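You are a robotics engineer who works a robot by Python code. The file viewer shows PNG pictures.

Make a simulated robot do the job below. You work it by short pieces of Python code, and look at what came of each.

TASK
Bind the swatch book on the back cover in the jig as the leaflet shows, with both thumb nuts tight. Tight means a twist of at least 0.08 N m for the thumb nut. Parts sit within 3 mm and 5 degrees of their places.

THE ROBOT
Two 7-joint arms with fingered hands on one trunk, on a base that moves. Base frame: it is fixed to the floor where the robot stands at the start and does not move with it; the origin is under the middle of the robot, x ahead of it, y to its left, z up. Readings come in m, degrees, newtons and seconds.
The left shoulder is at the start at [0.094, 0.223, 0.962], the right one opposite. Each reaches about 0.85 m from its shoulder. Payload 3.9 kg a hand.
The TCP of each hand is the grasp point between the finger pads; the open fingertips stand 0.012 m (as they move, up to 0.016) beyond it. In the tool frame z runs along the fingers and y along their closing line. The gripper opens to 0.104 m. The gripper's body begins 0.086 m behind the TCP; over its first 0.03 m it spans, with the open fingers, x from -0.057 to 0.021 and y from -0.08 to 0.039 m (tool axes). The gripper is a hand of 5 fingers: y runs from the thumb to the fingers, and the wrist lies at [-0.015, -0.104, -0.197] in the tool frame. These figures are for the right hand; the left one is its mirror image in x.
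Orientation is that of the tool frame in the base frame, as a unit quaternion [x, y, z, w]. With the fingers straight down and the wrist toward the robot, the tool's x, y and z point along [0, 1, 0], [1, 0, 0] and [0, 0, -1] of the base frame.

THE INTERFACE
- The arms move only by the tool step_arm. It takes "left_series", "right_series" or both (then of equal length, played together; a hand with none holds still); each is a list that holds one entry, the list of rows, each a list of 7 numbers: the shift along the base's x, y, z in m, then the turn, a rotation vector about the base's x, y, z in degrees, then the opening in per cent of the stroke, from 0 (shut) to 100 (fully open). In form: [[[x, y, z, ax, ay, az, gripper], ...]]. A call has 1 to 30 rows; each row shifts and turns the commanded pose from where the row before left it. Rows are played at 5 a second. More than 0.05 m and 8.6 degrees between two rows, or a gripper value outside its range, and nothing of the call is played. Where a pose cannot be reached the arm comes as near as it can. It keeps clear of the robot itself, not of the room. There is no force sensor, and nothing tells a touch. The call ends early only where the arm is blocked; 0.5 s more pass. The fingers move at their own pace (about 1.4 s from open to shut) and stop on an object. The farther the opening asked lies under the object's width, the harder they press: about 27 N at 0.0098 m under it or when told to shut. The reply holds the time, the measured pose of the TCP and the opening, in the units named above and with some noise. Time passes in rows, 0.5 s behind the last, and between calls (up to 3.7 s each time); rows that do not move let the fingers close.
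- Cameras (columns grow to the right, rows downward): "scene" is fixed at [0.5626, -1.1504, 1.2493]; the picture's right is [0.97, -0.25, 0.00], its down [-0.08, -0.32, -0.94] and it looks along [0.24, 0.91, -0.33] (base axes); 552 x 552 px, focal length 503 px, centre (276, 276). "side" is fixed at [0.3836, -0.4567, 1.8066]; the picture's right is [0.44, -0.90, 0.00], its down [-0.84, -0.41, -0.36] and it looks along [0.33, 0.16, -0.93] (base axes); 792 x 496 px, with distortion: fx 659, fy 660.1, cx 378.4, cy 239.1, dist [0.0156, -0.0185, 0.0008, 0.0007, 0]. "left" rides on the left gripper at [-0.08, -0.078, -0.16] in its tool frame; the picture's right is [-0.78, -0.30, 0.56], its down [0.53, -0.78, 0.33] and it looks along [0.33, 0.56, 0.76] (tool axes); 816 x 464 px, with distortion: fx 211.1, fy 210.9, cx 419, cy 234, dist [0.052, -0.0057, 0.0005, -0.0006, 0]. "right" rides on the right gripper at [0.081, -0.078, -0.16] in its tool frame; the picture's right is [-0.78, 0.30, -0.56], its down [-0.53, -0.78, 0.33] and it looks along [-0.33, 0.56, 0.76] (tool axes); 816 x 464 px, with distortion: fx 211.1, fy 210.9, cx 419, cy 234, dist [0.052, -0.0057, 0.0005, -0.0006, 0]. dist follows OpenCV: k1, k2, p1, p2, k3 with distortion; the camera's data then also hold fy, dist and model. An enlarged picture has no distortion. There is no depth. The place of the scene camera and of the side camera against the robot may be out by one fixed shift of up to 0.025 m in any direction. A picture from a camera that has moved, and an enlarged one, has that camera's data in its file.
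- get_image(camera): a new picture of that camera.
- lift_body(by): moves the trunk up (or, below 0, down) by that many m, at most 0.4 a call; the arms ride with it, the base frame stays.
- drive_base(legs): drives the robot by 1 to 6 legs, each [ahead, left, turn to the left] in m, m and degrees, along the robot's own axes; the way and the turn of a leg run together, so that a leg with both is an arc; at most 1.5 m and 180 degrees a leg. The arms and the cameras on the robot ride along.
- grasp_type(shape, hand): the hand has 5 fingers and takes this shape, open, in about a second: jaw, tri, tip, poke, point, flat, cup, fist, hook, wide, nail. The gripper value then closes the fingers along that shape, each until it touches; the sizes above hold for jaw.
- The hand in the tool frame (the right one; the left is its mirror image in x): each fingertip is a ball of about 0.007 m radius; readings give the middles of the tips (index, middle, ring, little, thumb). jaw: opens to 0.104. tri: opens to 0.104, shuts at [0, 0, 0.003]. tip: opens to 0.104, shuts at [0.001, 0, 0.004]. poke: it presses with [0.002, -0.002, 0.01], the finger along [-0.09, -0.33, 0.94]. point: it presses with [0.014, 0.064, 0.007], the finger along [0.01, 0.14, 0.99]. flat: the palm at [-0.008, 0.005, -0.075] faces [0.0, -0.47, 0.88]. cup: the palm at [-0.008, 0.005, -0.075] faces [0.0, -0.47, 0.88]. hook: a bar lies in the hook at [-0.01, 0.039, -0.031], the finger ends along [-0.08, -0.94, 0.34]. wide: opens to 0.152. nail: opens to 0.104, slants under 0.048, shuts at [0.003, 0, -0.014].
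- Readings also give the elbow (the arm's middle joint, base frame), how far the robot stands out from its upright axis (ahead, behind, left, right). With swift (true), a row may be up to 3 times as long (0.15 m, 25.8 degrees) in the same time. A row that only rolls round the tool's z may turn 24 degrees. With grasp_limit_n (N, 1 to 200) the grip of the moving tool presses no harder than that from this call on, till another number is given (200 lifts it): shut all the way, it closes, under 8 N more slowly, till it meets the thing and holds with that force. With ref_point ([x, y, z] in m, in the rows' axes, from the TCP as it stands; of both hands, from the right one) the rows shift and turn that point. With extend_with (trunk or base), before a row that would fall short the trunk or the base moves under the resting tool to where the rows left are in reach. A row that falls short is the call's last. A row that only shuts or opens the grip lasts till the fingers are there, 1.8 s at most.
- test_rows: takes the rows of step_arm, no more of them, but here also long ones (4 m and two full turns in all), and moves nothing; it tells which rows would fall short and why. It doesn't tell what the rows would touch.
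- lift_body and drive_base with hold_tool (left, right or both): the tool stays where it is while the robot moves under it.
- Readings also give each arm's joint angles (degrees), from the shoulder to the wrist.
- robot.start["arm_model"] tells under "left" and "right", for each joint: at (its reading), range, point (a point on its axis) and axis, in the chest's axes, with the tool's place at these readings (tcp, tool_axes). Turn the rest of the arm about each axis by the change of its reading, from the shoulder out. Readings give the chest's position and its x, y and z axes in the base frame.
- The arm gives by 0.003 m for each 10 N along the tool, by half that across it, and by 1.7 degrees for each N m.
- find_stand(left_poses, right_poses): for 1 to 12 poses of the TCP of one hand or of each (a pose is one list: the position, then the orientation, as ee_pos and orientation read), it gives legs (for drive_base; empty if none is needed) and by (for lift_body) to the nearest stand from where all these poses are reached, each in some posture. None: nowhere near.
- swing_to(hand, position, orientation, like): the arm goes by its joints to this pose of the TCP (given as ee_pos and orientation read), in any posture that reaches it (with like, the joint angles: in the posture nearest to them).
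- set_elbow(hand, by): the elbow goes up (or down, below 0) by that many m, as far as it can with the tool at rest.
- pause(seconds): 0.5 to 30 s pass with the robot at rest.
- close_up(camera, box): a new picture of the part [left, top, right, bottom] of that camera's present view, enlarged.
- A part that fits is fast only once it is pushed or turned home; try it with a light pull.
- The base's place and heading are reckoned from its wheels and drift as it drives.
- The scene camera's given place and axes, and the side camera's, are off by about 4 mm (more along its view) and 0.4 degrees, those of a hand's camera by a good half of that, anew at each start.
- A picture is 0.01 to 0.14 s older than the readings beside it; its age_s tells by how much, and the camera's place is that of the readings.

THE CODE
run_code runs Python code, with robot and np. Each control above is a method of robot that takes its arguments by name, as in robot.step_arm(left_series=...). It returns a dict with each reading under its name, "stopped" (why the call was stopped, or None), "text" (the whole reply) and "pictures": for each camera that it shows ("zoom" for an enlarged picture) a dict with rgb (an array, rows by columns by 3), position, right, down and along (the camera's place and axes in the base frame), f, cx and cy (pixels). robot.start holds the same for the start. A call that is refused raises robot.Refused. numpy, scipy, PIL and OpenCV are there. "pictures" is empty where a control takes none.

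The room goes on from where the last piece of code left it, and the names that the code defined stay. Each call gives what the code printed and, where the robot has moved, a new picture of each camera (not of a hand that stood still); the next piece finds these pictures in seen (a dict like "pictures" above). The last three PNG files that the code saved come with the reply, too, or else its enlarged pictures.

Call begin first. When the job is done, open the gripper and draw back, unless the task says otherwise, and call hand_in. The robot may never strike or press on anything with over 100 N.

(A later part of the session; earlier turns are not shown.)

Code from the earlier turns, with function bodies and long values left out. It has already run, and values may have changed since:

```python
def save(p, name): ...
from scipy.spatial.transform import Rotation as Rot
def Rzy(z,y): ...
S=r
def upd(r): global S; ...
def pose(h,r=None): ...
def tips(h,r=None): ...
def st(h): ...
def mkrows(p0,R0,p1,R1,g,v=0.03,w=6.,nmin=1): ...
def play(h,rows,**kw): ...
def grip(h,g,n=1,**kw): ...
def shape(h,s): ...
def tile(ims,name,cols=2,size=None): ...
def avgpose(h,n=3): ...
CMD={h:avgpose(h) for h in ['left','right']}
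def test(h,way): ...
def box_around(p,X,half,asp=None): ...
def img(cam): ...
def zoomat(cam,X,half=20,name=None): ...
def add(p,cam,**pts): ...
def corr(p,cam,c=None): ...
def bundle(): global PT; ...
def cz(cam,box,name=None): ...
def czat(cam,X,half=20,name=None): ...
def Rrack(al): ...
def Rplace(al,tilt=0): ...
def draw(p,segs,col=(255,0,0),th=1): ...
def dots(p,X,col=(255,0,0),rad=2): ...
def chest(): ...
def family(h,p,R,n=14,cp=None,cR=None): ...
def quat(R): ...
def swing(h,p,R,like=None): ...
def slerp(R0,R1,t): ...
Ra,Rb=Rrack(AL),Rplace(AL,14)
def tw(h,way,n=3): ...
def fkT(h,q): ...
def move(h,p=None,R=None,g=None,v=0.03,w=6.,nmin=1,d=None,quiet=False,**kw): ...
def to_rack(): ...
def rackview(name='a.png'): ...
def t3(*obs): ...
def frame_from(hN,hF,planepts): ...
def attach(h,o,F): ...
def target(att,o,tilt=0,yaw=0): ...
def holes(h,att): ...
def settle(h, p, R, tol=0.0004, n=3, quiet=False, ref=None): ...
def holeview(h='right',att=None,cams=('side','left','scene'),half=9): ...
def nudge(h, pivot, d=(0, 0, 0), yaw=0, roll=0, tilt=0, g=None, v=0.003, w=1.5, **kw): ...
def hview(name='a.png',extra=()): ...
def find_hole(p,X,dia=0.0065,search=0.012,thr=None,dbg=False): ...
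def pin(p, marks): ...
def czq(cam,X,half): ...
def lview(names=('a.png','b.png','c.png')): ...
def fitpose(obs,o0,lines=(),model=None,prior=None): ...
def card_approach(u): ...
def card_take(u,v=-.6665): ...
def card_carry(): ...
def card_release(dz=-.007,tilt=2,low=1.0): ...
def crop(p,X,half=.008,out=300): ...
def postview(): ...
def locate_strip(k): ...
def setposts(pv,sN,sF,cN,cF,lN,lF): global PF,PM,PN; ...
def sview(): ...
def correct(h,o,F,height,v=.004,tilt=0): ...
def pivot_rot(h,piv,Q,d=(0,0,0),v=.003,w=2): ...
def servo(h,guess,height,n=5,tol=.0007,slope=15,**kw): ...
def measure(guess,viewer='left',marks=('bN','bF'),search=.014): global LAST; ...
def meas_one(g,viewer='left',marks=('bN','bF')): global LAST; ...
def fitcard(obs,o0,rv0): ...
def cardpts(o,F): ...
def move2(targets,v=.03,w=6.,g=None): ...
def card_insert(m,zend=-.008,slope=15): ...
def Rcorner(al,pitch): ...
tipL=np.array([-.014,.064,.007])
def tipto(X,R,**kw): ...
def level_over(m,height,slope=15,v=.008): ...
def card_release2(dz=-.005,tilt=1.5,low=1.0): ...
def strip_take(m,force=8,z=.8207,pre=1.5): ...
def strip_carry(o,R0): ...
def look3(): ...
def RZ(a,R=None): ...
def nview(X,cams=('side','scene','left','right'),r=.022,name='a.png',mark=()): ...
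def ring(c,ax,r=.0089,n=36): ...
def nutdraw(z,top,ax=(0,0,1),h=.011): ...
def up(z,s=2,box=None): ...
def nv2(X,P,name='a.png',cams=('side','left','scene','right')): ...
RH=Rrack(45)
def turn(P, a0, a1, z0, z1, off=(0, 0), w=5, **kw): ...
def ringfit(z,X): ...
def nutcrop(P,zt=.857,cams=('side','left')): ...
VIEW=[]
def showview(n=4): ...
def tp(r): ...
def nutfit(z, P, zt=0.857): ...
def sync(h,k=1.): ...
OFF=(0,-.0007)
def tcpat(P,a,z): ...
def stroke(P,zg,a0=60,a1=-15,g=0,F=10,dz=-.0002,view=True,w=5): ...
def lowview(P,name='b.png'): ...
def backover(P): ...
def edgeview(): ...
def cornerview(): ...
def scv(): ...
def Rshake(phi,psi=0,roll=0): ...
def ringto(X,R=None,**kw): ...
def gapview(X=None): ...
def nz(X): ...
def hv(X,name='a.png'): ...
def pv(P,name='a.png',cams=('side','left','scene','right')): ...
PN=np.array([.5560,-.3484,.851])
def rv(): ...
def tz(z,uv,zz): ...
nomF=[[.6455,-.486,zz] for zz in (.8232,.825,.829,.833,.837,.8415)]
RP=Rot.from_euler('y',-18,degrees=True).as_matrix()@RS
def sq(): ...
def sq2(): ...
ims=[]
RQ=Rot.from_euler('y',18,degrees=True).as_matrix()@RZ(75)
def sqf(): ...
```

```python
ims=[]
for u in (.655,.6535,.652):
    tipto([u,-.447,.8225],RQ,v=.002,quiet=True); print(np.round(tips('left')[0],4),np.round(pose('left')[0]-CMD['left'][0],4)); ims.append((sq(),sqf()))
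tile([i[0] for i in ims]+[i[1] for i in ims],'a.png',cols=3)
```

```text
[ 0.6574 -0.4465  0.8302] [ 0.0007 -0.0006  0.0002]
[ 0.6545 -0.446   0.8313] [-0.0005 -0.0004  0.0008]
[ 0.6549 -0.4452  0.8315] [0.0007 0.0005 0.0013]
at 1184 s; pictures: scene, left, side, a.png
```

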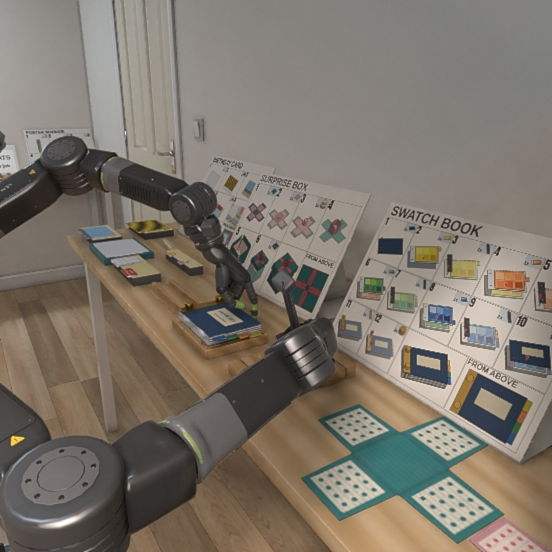

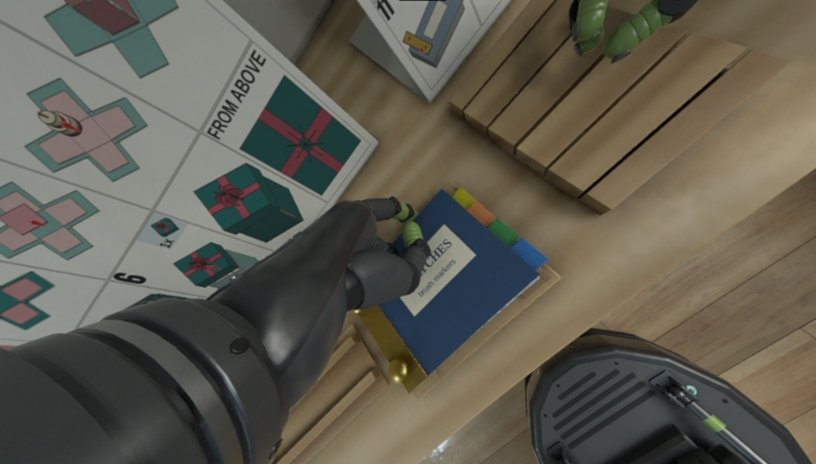

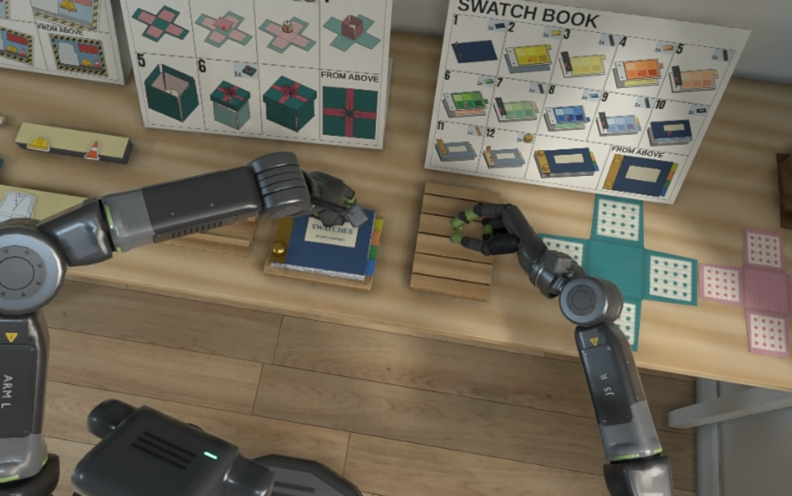

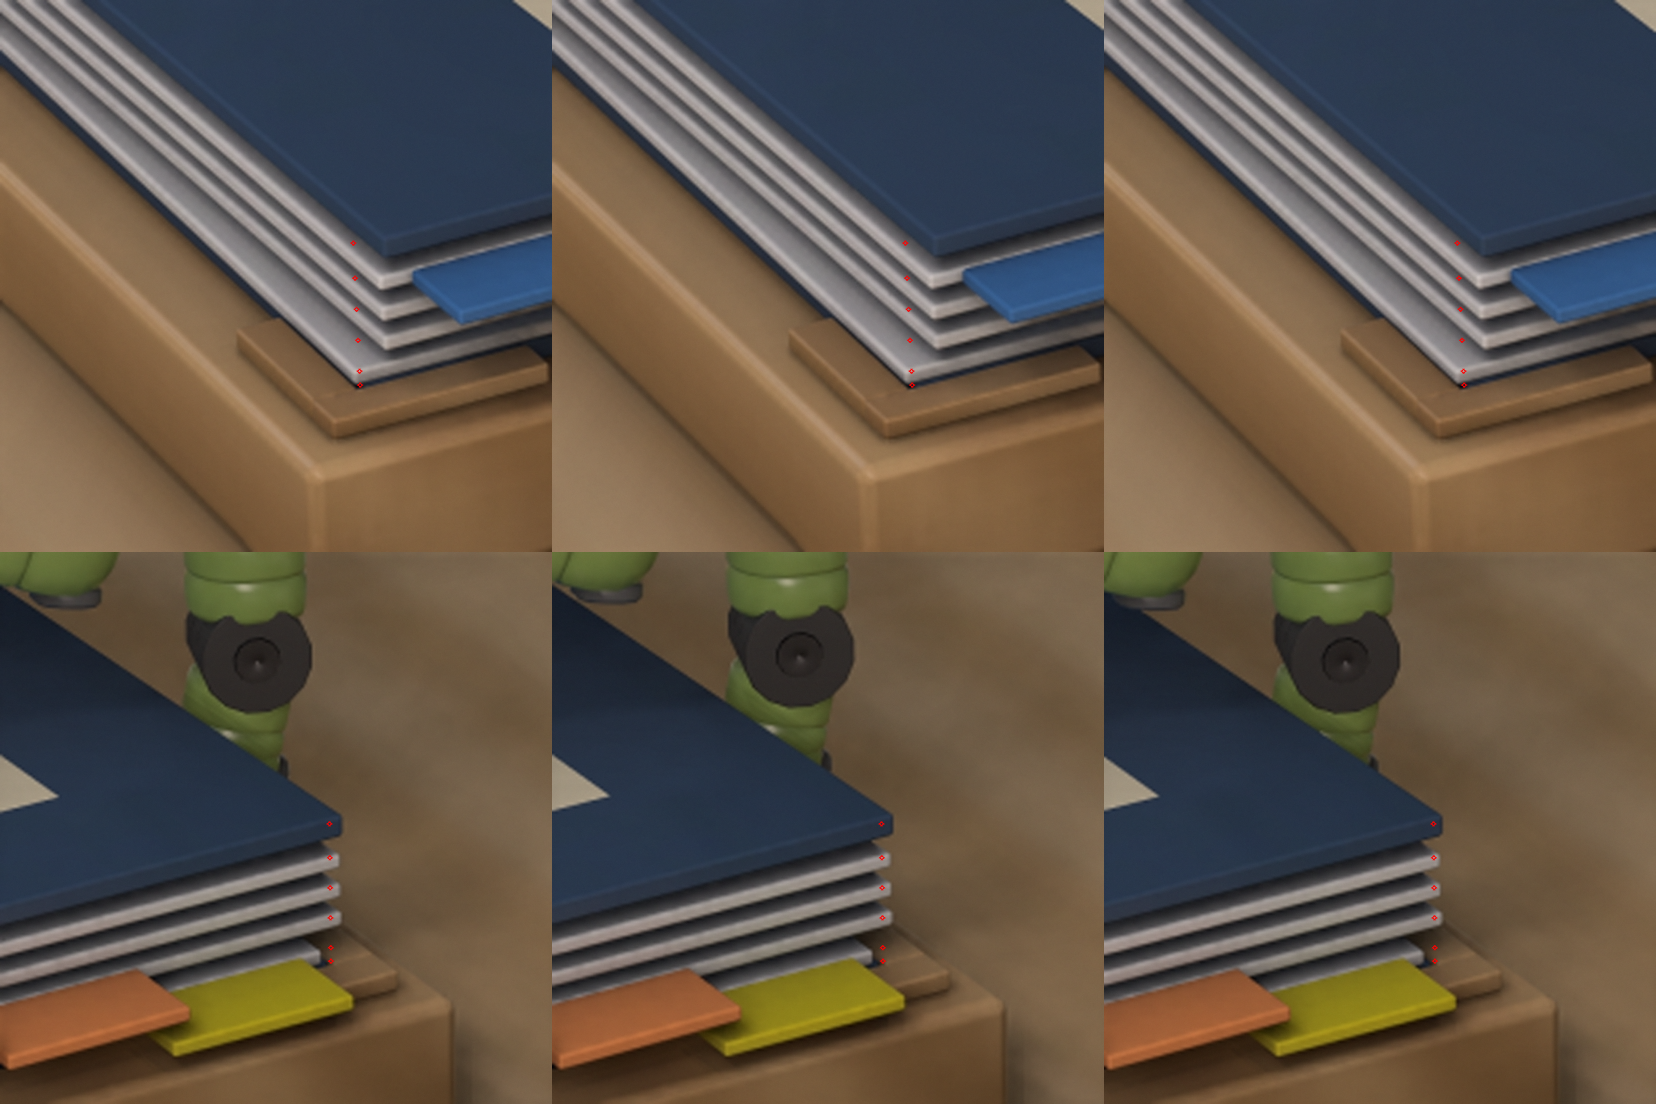

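```python
ims=[]
for u in (.6510,.6502):
    tipto([u,-.447,.8222],RQ,v=.0015,quiet=True); print(np.round(tips('left')[0],4),np.round(pose('left')[0]-CMD['left'][0],4)); ims.append((sq(),sqf()))
tile([i[0] for i in ims]+[i[1] for i in ims],'a.png',cols=2)
```

```text
[ 0.6521 -0.4465  0.8315] [-0.0002 -0.0003  0.0014]
[ 0.6504 -0.4459  0.8301] [-0.0008  0.0002 -0.0003]
at 1186 s; pictures: scene, side, a.png
```

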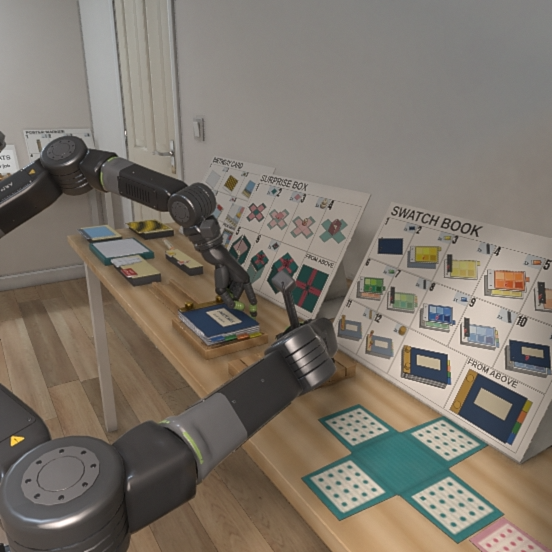

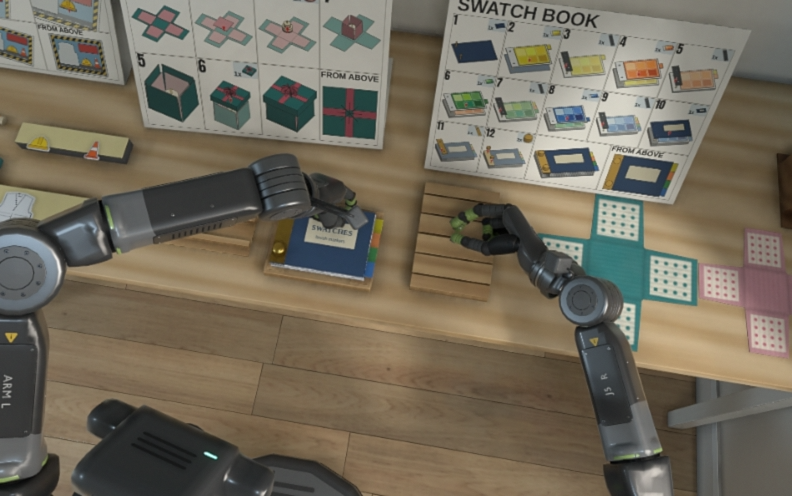

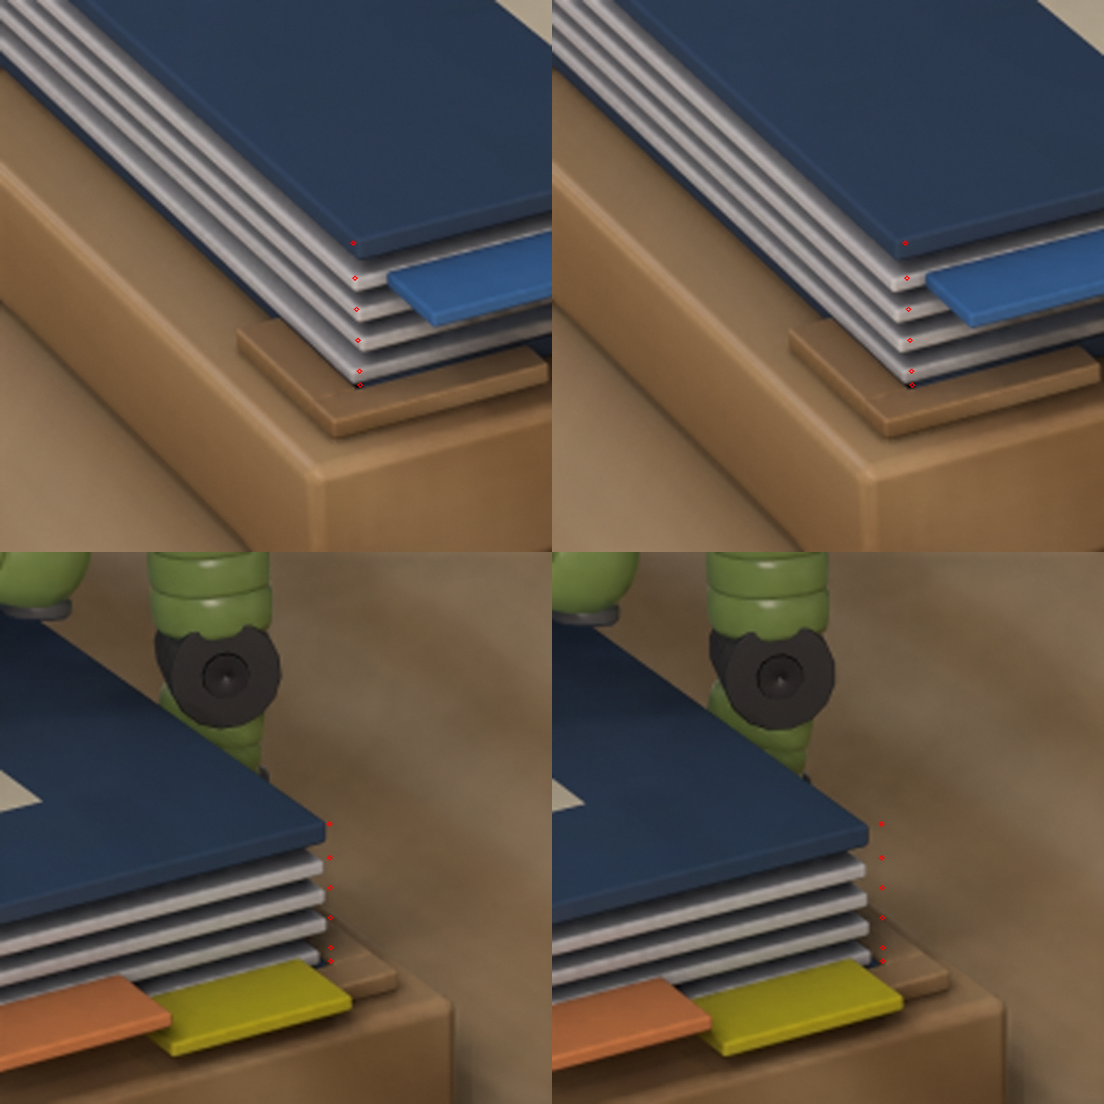

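```python
tipto([.660,-.447,.824],RQ,v=.005,quiet=True)
tipto([.664,-.447,.90],RQ,v=.025,quiet=True)
move('left',[.58,-.35,.93],RZ(30),quiet=True)
shape('left','tri'); grip('left',26,1)
move('left',tcpat(PN,0,.885),RZ(0)); 
VIEW.append(nutcrop(PN)); print('PHASE',nutfit(VIEW[-1][0],PN),nutfit(VIEW[-1][1],PN))
def holdon(v=-.432,u=.592,z=.8552):
    move('right',[.60,-.56,.90],RH,v=.04,quiet=True)
    move('right',[u,v,.875],RH,v=.03,quiet=True); sync('right',.8)
    move('right',[u,v,.863],RH,v=.008)
    move('right',[u,v,z],RH,v=.004); print(np.round(tips('right')[[0,1,4]],4).tolist())
def holdoff():
    move('right',d=[0,0,.02],v=.008,quiet=True)
    move('right',[.60,-.58,.90],RH,v=.04,quiet=True)
    move('right',[.62,-.62,.875],Ra,v=.04,quiet=True)
holdon()
save(rv(),'b.png'); showview(2)
```

```text
left at [ 0.5561 -0.3498  0.8846] err mm [ 0.1 -0.7 -0.4] deg [-0.3  0.2  0. ] open 0.0273 q [124.  28. -93.  87. 125. -64. -34.]
PHASE (8.16, np.float64(20.0), [0, 1]) (8.06, np.float64(19.0), [7, -4])
right at [ 0.5911 -0.4326  0.864 ] err mm [-0.9 -0.6  1. ] deg [0.  0.1 0.3] open 0.0054 q [ 102.   54.  -77.  115. -109.   47.  -97.]
right at [ 0.5925 -0.4333  0.8594] err mm [ 0.5 -1.3  4.2] deg [-0.  -0.   0.2] open 0.0054 q [ 102.   54.  -77.  115. -110.   46.  -97.]
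[[0.6025, -0.424, 0.863], [0.6011, -0.4361, 0.8521], [0.5824, -0.4313, 0.857]]
at 1199 s; pictures: scene, right, left, side, b.png, a.png
```

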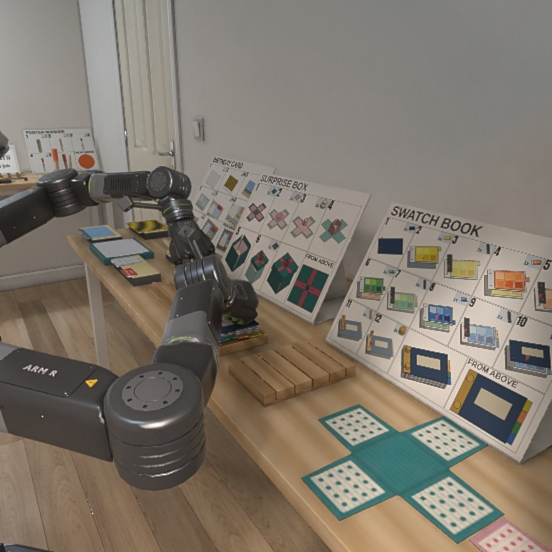

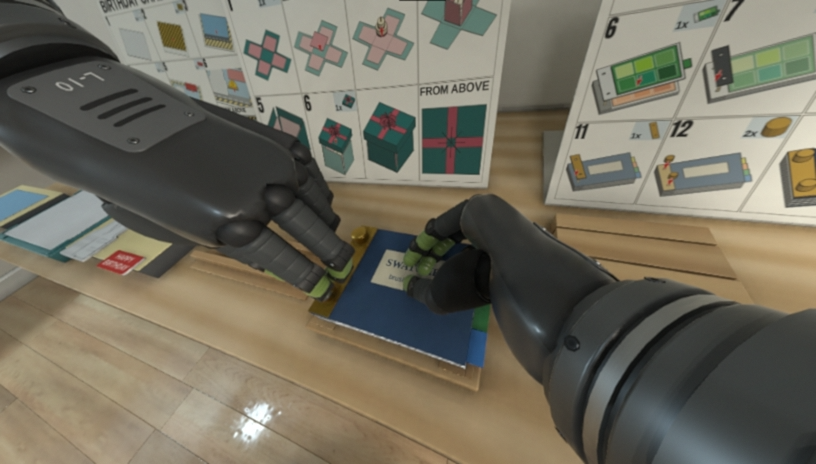

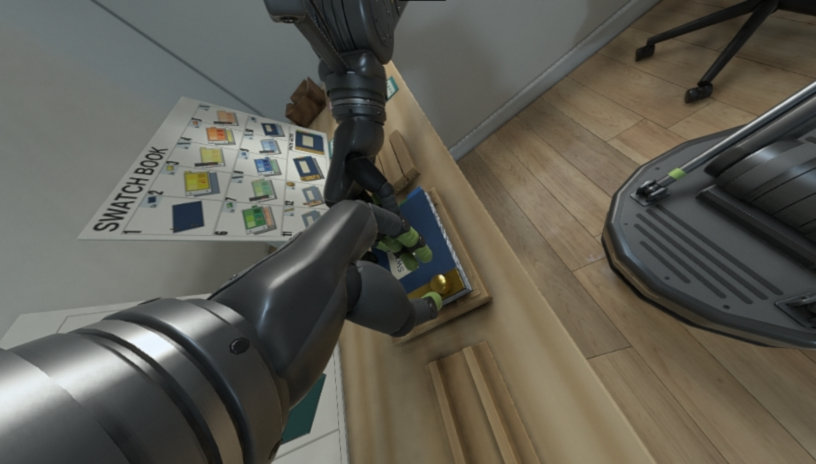

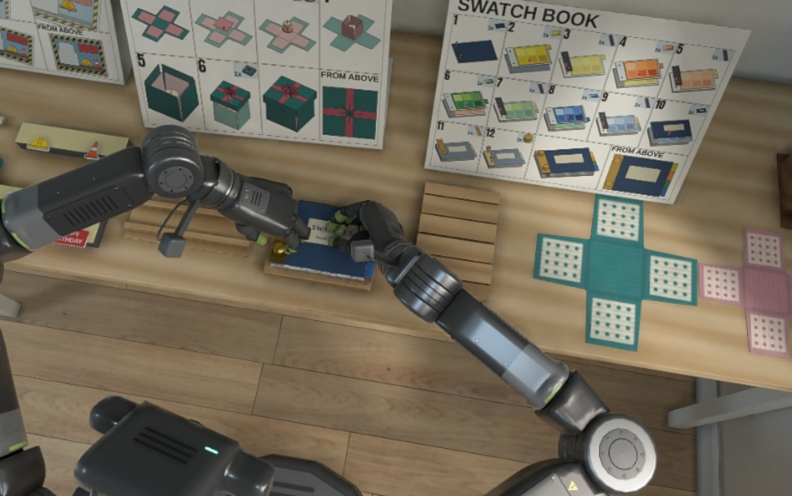

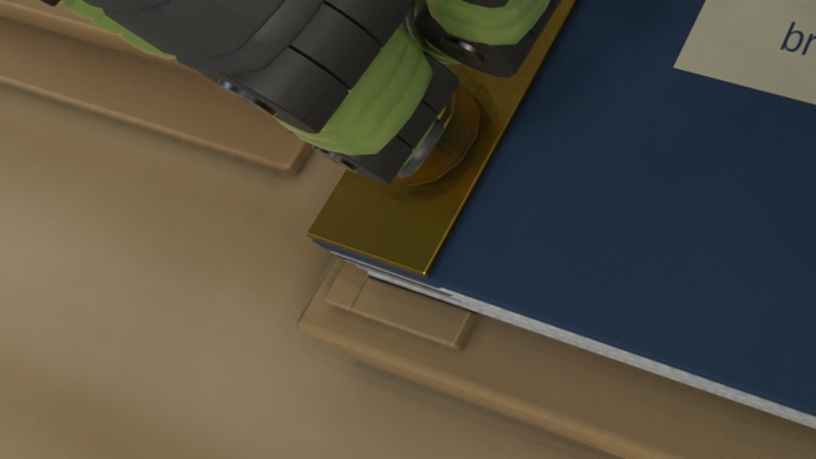

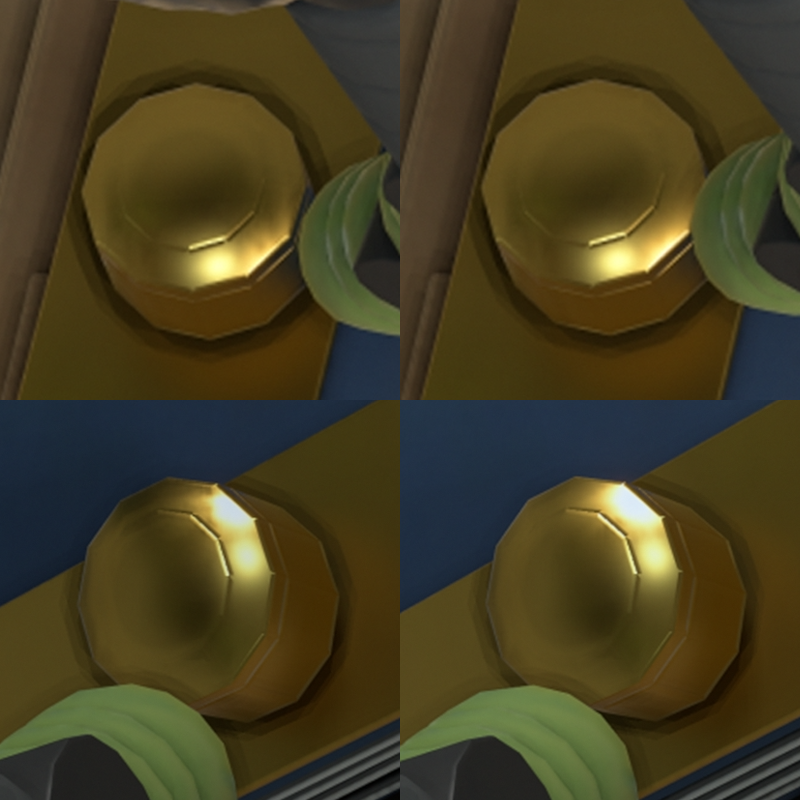

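```python
PN=np.array([.5563,-.3482,.851])
def phase(P):
    a,b=nutfit(VIEW[-1][0],P),nutfit(VIEW[-1][1],P)
    z=np.exp(1j*np.radians(12*a[1]))+np.exp(1j*np.radians(12*b[1])); return np.degrees(np.angle(z))/12%30
ph=phase(PN)
for i in range(6):
    stroke(PN,.8570-.00008*i,a0=40,a1=-10)
    p2=phase(PN); d=(p2-ph)%30; ph=p2; print('   d',round(d,1))
    if not 8<d<27: break
save(rv(),'b.png'); showview(4)
```

```text
pre [ 0.1 -0.7  0.1] closed (0.0119, [[-8.8, 12.7, 3.0], [9.5, 10.6, 3.8], [0.1, -13.8, 2.9]])
yaw -10 err [ 0.6 -0.1 -0.2] [-0.2  0.2 -0.1] open 0.011 tips [[-7.7, 12.0, 3.6], [9.5, 10.6, 3.8], [0.1, -12.8, 3.1]] q [118.  26. -91.  83. 126. -68. -47.]
    PHASE (8.1, np.float64(2.0), [1, 9]) (8.54, np.float64(4.0), [0, 2])
   d 14.0
pre [ 0.3  1.3 -0. ] closed (0.0129, [[-9.1, 11.9, 3.5], [9.6, 11.2, 2.9], [0.4, -14.1, 3.0]])
yaw -10 err [ 0.9  1.5 -0.2] [-0.3 -0.3 -0. ] open 0.0112 tips [[-9.1, 11.9, 3.5], [9.6, 11.2, 2.9], [1.0, -13.6, 1.3]] q [120.  27. -93.  84. 127. -67. -48.]
    PHASE (8.15, np.float64(26.0), [2, 10]) (8.31, np.float64(25.0), [9, -8])
   d 22.5
pre [-0.2 -1.8  0.2] closed (0.0087, [[-8.9, 9.6, 3.3], [9.2, 11.3, 4.4], [0.0, -13.8, 2.9]])
yaw -10 err [-0.8 -0.2  0.2] [0.  0.1 0.2] open 0.0095 tips [[-8.9, 9.6, 3.3], [8.6, 10.9, 3.5], [1.1, -14.1, 3.7]] q [121.  27. -93.  84. 128. -67. -47.]
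    PHASE (8.21, np.float64(14.0), [0, 7]) (8.48, np.float64(14.0), [11, -20])
   d 18.5
pre [ 0.8 -0.3 -0.3] closed (0.0102, [[-9.7, 10.4, 4.5], [9.6, 10.9, 3.8], [-0.2, -13.8, 2.9]])
yaw -10 err [ 0.6  0.5 -0.2] [-0.5 -0.  -0. ] open 0.011 tips [[-8.5, 9.7, 4.2], [9.3, 11.4, 3.4], [0.3, -13.9, 2.2]] q [119.  27. -93.  84. 127. -67. -48.]
    PHASE (8.19, np.float64(1.0), [-3, 10]) (8.57, np.float64(1.0), [0, -6])
   d 17.0
pre [-1.3 -0.7 -1.1] closed (0.0101, [[-8.8, 10.4, 4.5], [9.1, 12.8, 4.1], [0.0, -14.2, 2.7]])
yaw -10 err [-1.  0. -1.] [-0.4 -0.  -0. ] open 0.0101 tips [[-9.2, 8.3, 4.1], [8.7, 10.9, 2.0], [-0.9, -12.4, 2.0]] q [122.  27. -95.  84. 129. -66. -48.]
    PHASE (8.05, np.float64(14.0), [-2, 10]) (7.87, np.float64(14.0), [5, -3])
   d 13.0
pre [ 0.2  0.6 -1.2] closed (0.0089, [[-8.3, 10.0, 3.9], [8.6, 10.9, 2.9], [-0.1, -12.4, 3.0]])
yaw -10 err [ 0.4  1.2 -1.4] [-0.3  0.1  0.2] open 0.005 tips [[-7.7, 7.5, 4.1], [9.3, 8.6, 4.3], [-0.3, -8.3, 2.2]] q [121.  27. -95.  84. 129. -66. -48.]
    PHASE (7.93, np.float64(25.0), [4, 12]) (8.48, np.float64(24.0), [3, -18])
   d 10.5
at 1260 s; pictures: scene, side, b.png, a.png
```

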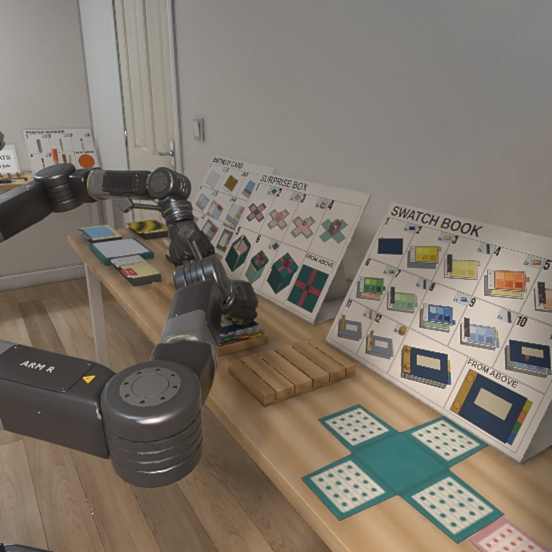

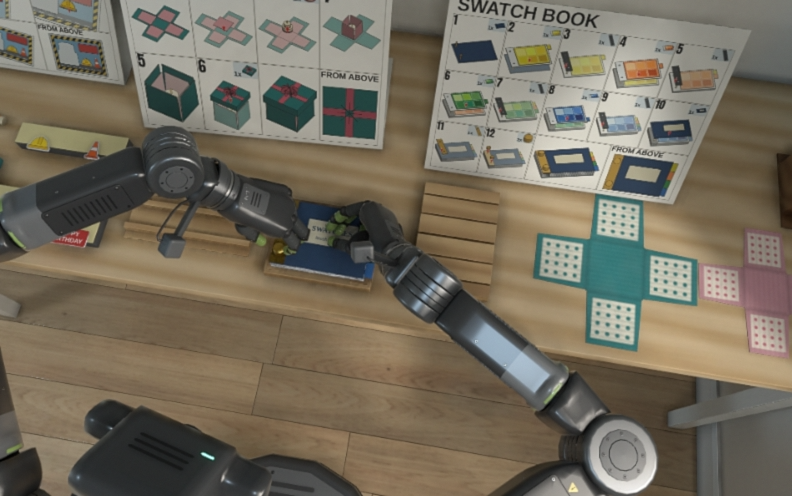

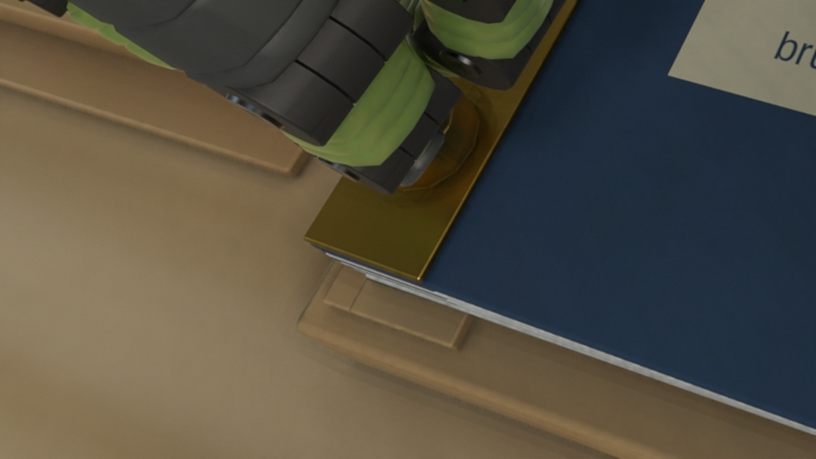

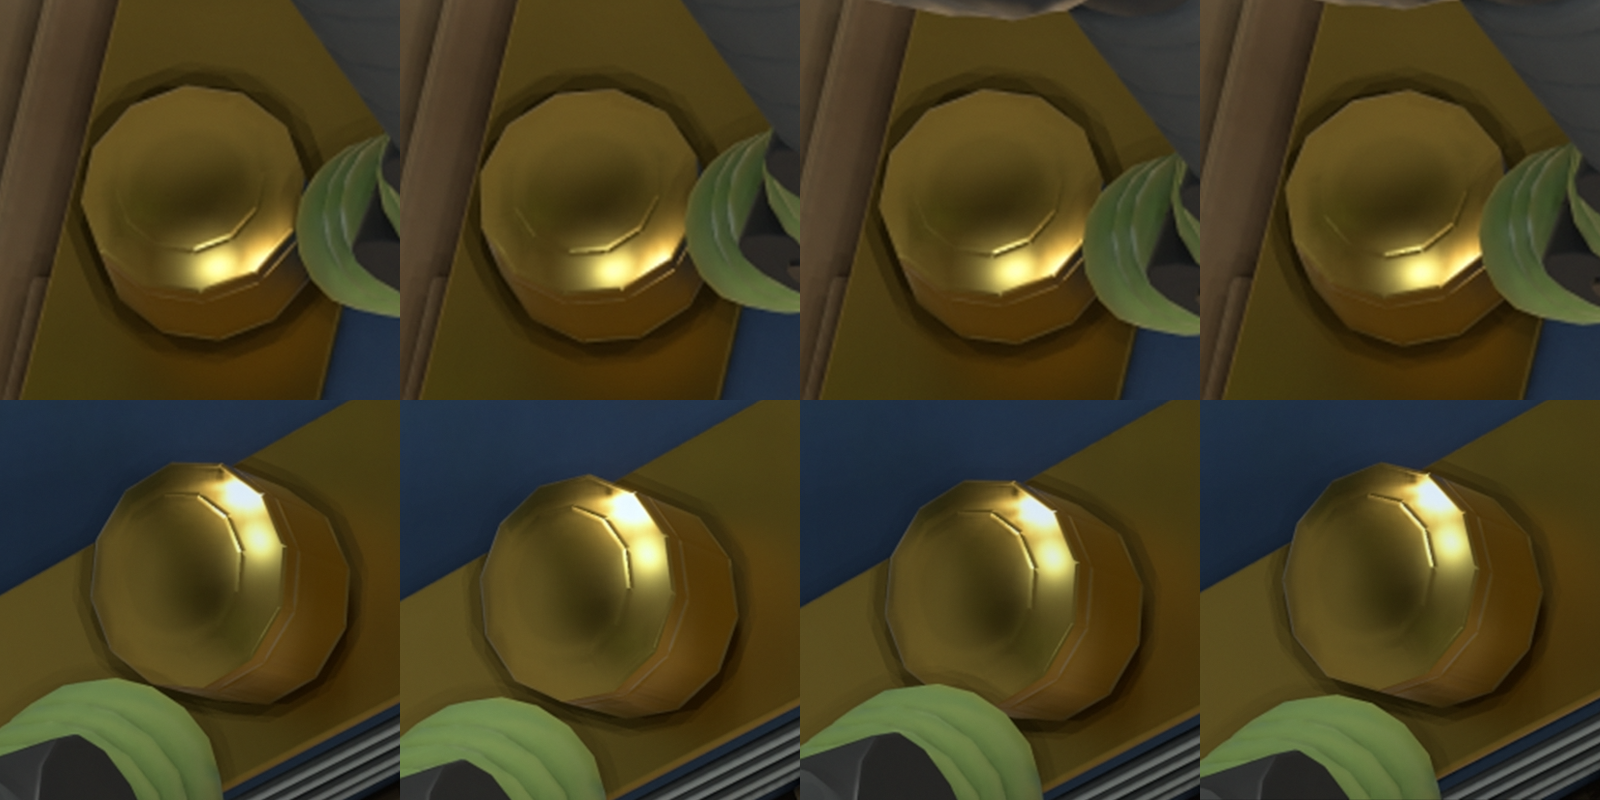

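```python
for i in range(6):
    stroke(PN,.8567,a0=15,a1=-10,dz=-.0001)
    p2=phase(PN); d=(p2-ph+5)%30-5; ph=p2; print('   d',round(d,1))
    if d<8: break
save(rv(),'b.png'); showview(4)
```

```text
pre [-1.   1.  -0.8] closed (0.012, [[-8.3, 13.3, 4.2], [9.0, 11.2, 4.1], [-0.2, -13.1, 3.0]])
yaw -10 err [0.5 0.5 1. ] [-0.2  0.1  0.1] open 0.0124 tips [[-8.8, 12.0, 2.2], [9.0, 11.2, 4.1], [0.1, -13.1, 2.2]] q [121.  27. -95.  84. 129. -66. -48.]
    PHASE (7.9, np.float64(15.0), [3, 12]) (8.31, np.float64(14.0), [21, -18])
   d 20.0
pre [-0.3  1.1 -0.3] closed (0.0098, [[-7.8, 10.8, 4.2], [8.8, 9.1, 3.6], [-0.2, -10.1, 1.9]])
yaw -10 err [ 1.3  0.3 -1.5] [-0.4 -0.  -0. ] open 0.0083 tips [[-8.4, 8.9, 2.8], [10.0, 8.9, 3.1], [0.2, -9.8, 2.4]] q [120.  27. -94.  83. 128. -66. -48.]
    PHASE (7.93, np.float64(11.0), [4, 12]) (8.24, np.float64(10.0), [4, -15])
   d -4.0
at 1277 s; pictures: scene, side, b.png, a.png
```

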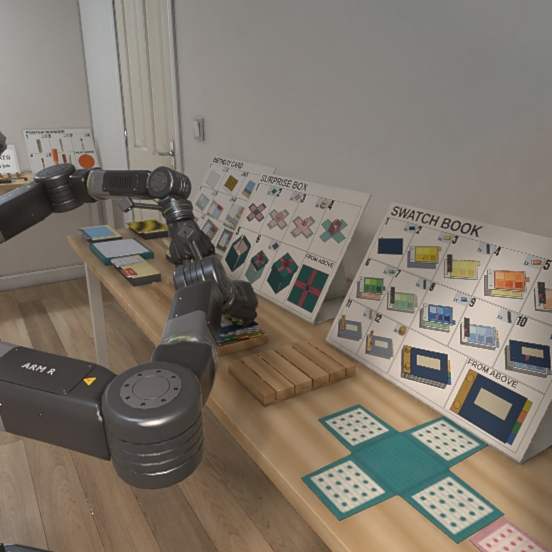

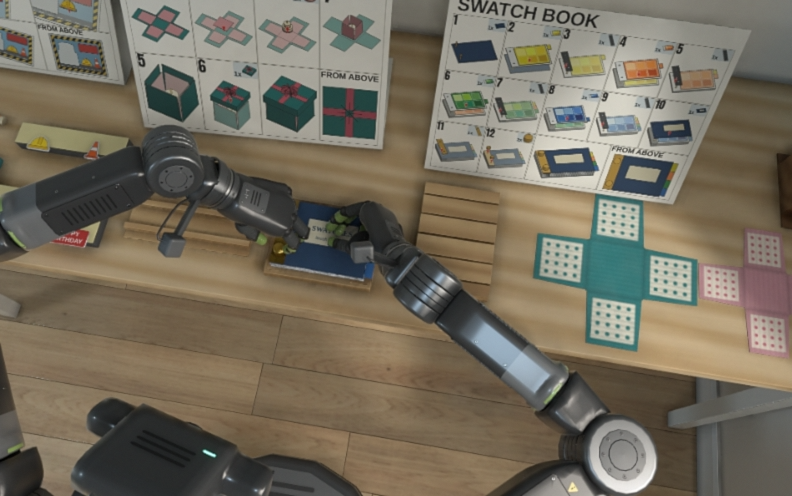

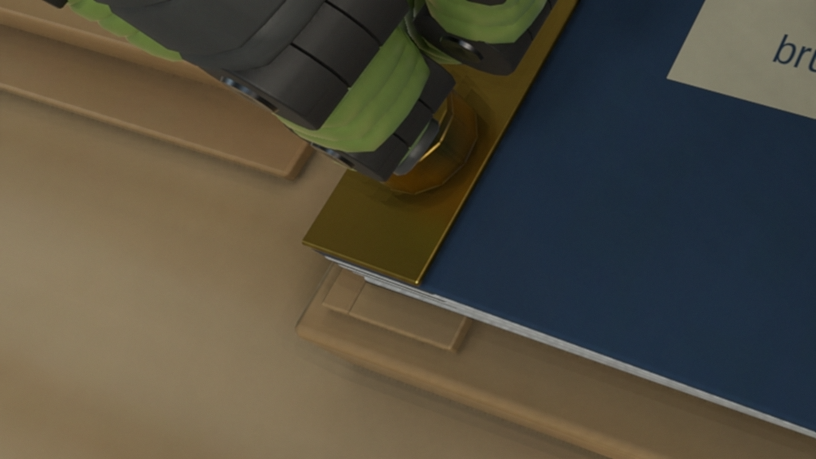

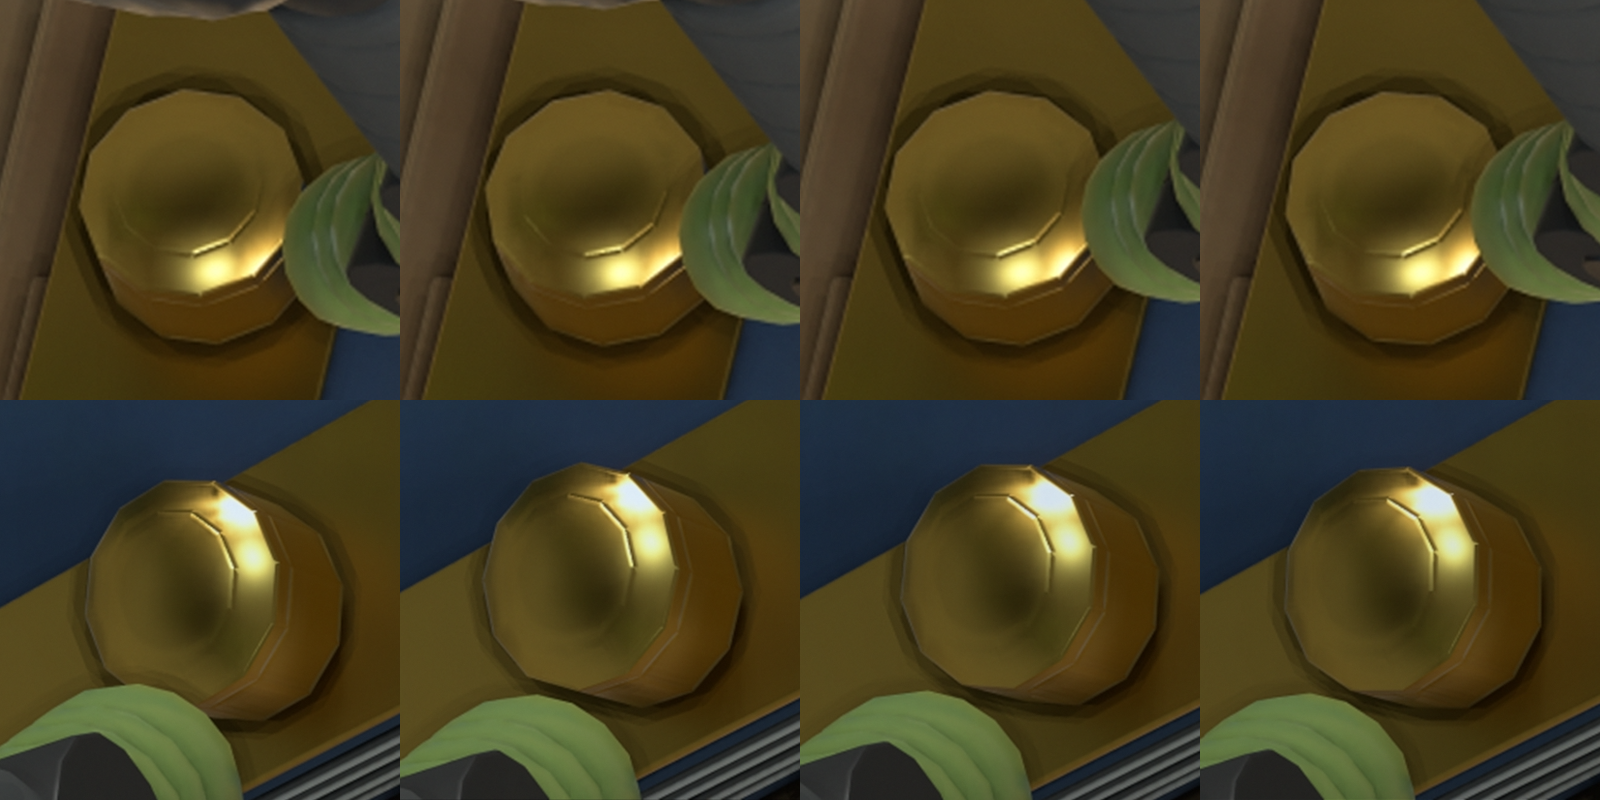

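```python
for i in range(8):
    stroke(PN,.8567,a0=10,a1=-10,dz=-.0001)
    p2=phase(PN); d=(p2-ph+4)%30-4; ph=p2; print('   d',round(d,1))
    if d<8: break
save(rv(),'b.png'); showview(4)
```

```text
pre [ 0.1  0.9 -0.6] closed (0.0121, [[-8.5, 11.9, 3.0], [8.9, 11.3, 3.0], [-1.1, -10.0, 1.9]])
yaw -10 err [0.4 1.3 1.4] [-0.4 -0.1  0.1] open 0.0093 tips [[-7.5, 9.6, 3.0], [9.8, 11.8, 4.0], [-1.6, -9.0, 2.1]] q [123.  27. -95.  84. 130. -66. -48.]
    PHASE (7.98, np.float64(2.0), [4, 13]) (8.42, np.float64(2.0), [7, -6])
   d 21.5
pre [2.9 1.6 1.1] closed (0.0101, [[-8.1, 11.1, 3.6], [9.1, 11.2, 1.7], [-1.2, -11.4, 2.5]])
yaw -10 err [2.3 0.1 0.5] [-0.3 -0.2  0.1] open 0.0086 tips [[-8.4, 9.9, 3.5], [8.6, 10.2, 2.9], [0.3, -10.3, 2.4]] q [120.  26. -94.  83. 128. -66. -48.]
    PHASE (7.86, np.float64(18.0), [4, 13]) (8.14, np.float64(18.0), [20, 8])
   d 16.0
pre [-0.4 -0.7  0.7] closed (0.0129, [[-8.2, 12.1, 3.8], [9.1, 12.3, 4.6], [-0.3, -14.0, 2.9]])
yaw -10 err [-0.5 -0.9  1. ] [-0.3 -0.2  0.1] open 0.0101 tips [[-7.8, 8.6, 3.4], [8.9, 10.0, 4.7], [-1.6, -11.7, 2.3]] q [120.  26. -94.  84. 128. -66. -48.]
    PHASE (7.9, np.float64(3.0), [3, 13]) (7.95, np.float64(3.0), [2, 4])
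   d 15.0
pre [-0.4 -0.7  0.4] closed (0.0092, [[-9.0, 8.9, 3.7], [9.4, 11.1, 2.8], [-0.8, -9.8, 2.9]])
yaw -10 err [-1.5 -0.5  2.7] [-0.2 -0.1 -0.1] open 0.0096 tips [[-8.4, 6.8, 2.3], [9.4, 11.1, 2.8], [1.1, -6.2, -0.1]] q [118.  26. -93.  83. 127. -67. -48.]
    PHASE (7.98, np.float64(24.0), [4, 13]) (8.07, np.float64(22.0), [4, -15])
   d 20.0
pre [-1.2 -0.4  0.4] closed (0.0111, [[-9.0, 10.2, 2.7], [9.4, 11.0, 2.0], [-1.5, -12.6, 2.3]])
yaw -10 err [1.3 1.1 1.9] [-0.4 -0.6  0.2] open 0.0106 tips [[-8.0, 9.3, 3.1], [9.5, 10.0, 2.5], [-1.3, -9.8, 1.5]] q [119.  26. -94.  83. 128. -66. -48.]
    PHASE (7.9, np.float64(27.0), [4, 13]) (8.32, np.float64(27.0), [11, -7])
   d 4.0
at 1318 s; pictures: scene, side, b.png, a.png
```

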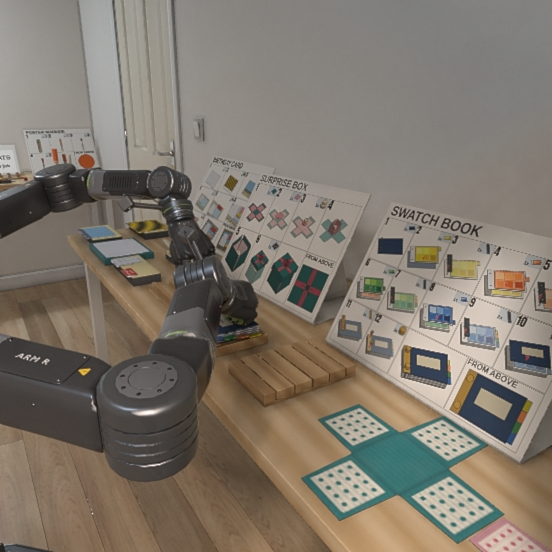

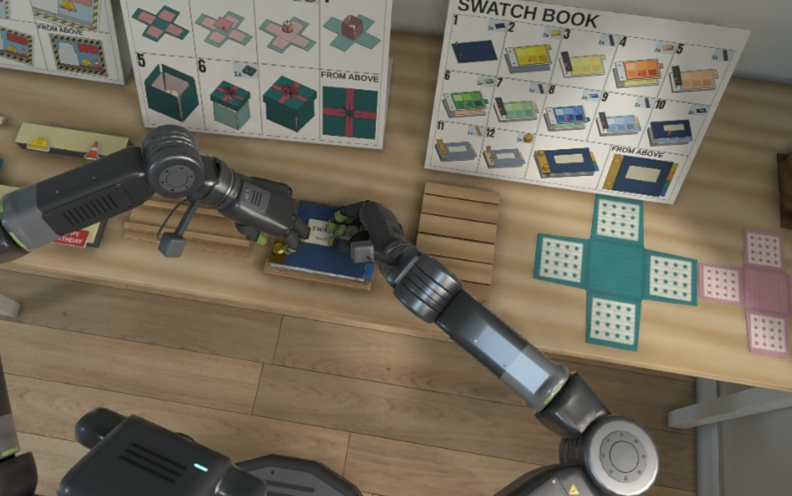

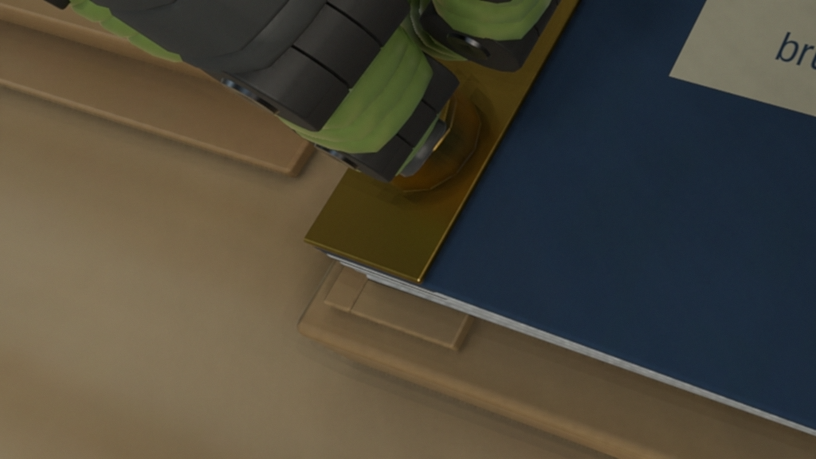

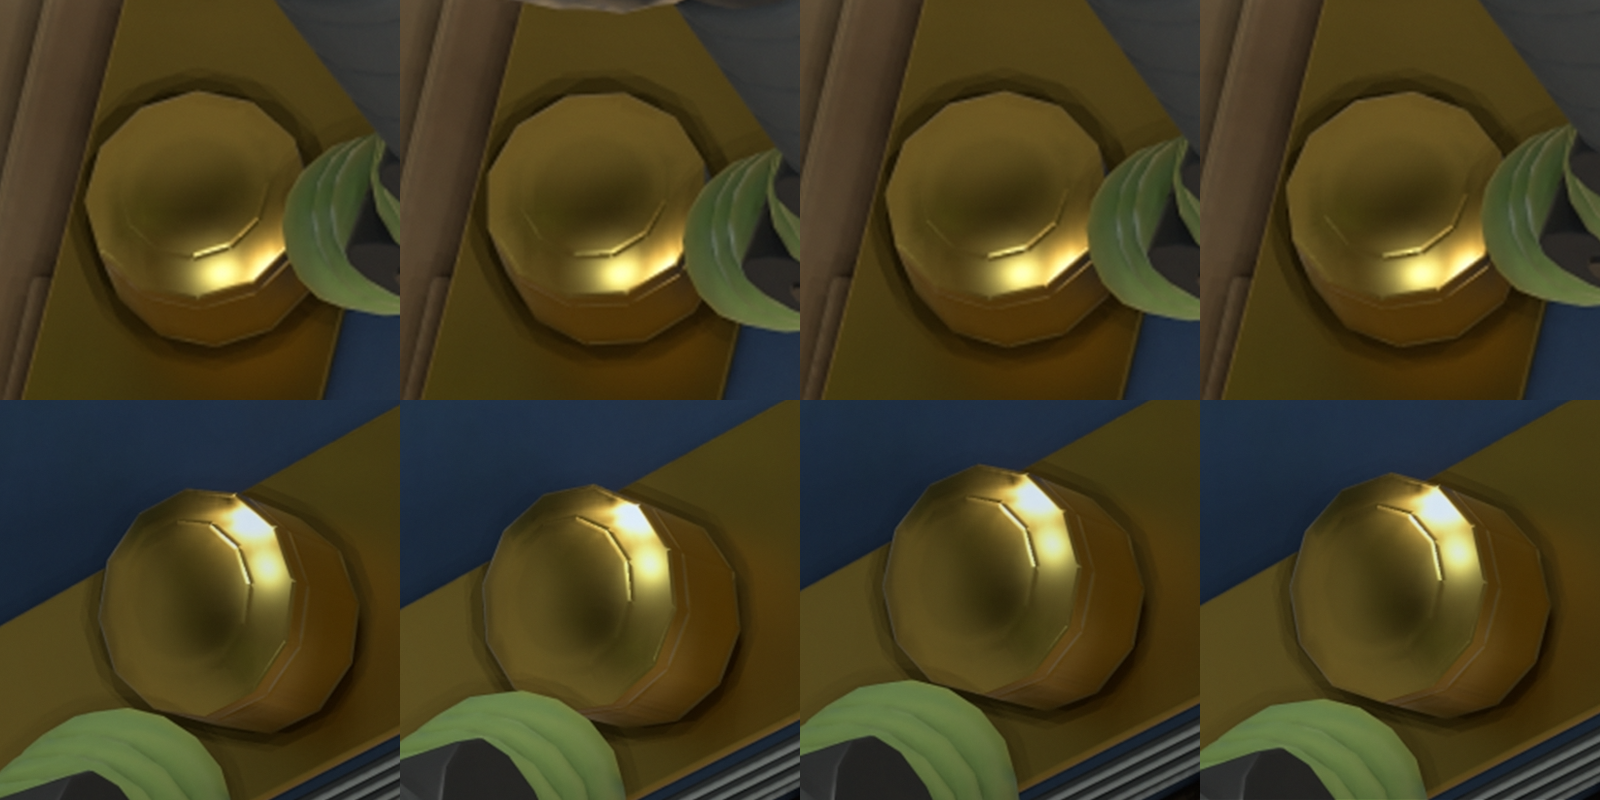

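```python
def avgerr(n=8):
    E=[];Pp=[]
    for i in range(n):
        upd(robot.pause(seconds=.5)); pm,Rm=pose('left'); p0,R0=CMD['left']
        E.append(np.degrees(Rot.from_matrix(Rm@R0.T).as_rotvec())); Pp.append((pm-p0)*1000)
    E=np.array(E); return E.mean(0),E.std(0)/np.sqrt(n),np.mean(Pp,0)
def snug(P,zg,a0=20,a1=-10,F=15,n=8):
    import io,contextlib
    a=np.degrees(np.arctan2(CMD['left'][1][1,0],CMD['left'][1][0,0]))
    with contextlib.redirect_stdout(io.StringIO()):
        turn(P,a,a0,CMD['left'][0][2],zg+.014,off=OFF,w=8)
    sync('left',.8)
    move('left',tcpat(P,a0,zg),RZ(a0),v=.005,quiet=True); e=pose('left')[0]-CMD['left'][0]
    r=grip('left',0,2,grasp_limit_n=F); print('pre',np.round(e*1000,1),'closed',tp(r))
    turn(P,a0,a1,zg,zg,off=OFF,w=3)
    A=avgerr(n); print('loaded',np.round(A[0],3),'+-',np.round(A[1],3),np.round(A[2],1),tp(S))
    im=czat('left',[P+[.02,.02,.005],P+[-.02,-.02,.005],P+[.02,-.02,-.008],P+[-.02,.02,-.008]],1)
    grip('left',26,1)
    Bq=avgerr(n); print('free  ',np.round(Bq[0],3),'+-',np.round(Bq[1],3),np.round(Bq[2],1),' twist est N m',round((A[0][2]-Bq[0][2])/1.7,3))
    move('left',d=[0,0,.012],v=.006,quiet=True)
    with contextlib.redirect_stdout(io.StringIO()):
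        turn(P,a1,0,zg+.012,.885,off=OFF,w=8)
    VIEW.append(nutcrop(P)); print('    PHASE',nutfit(VIEW[-1][0],P),nutfit(VIEW[-1][1],P))
    return im
print(pose('right')[0]-CMD['right'][0])
im=snug(PN,.8557,a0=15,a1=-10,F=15)
tile([rv(),im],'b.png'); showview(3)
```

```text
[0.0008 0.0004 0.0017]
pre [ 0.1 -0.2 -1.5] closed (0.0117, [[-9.3, 10.2, 3.7], [9.3, 16.6, 3.2], [-0.2, -13.1, 2.8]])
yaw -10 err [ 0.4  1.  -2. ] [-0.2  0.1 -0.2] open 0.0066 tips [[-8.1, 4.2, 2.8], [8.6, 11.7, 2.8], [-1.5, -10.0, 1.7]] q [119.  26. -94.  83. 128. -66. -49.]
loaded [-0.312  0.296 -0.491] +- [0.058 0.028 0.027] [-3.2 -0.6  1.7] (0.0034, [[-9.8, 4.7, 4.0], [7.7, 9.7, 3.9], [-8.9, -0.4, 0.2]])
free   [-0.237  0.057 -0.119] +- [0.013 0.003 0.   ] [-0.3 -0.5  0.1]  twist est N m -0.219
    PHASE (8.04, np.float64(4.0), [6, 2]) (8.37, np.float64(4.0), [-10, -15])
at 1336 s; pictures: scene, side, b.png, a.png
```

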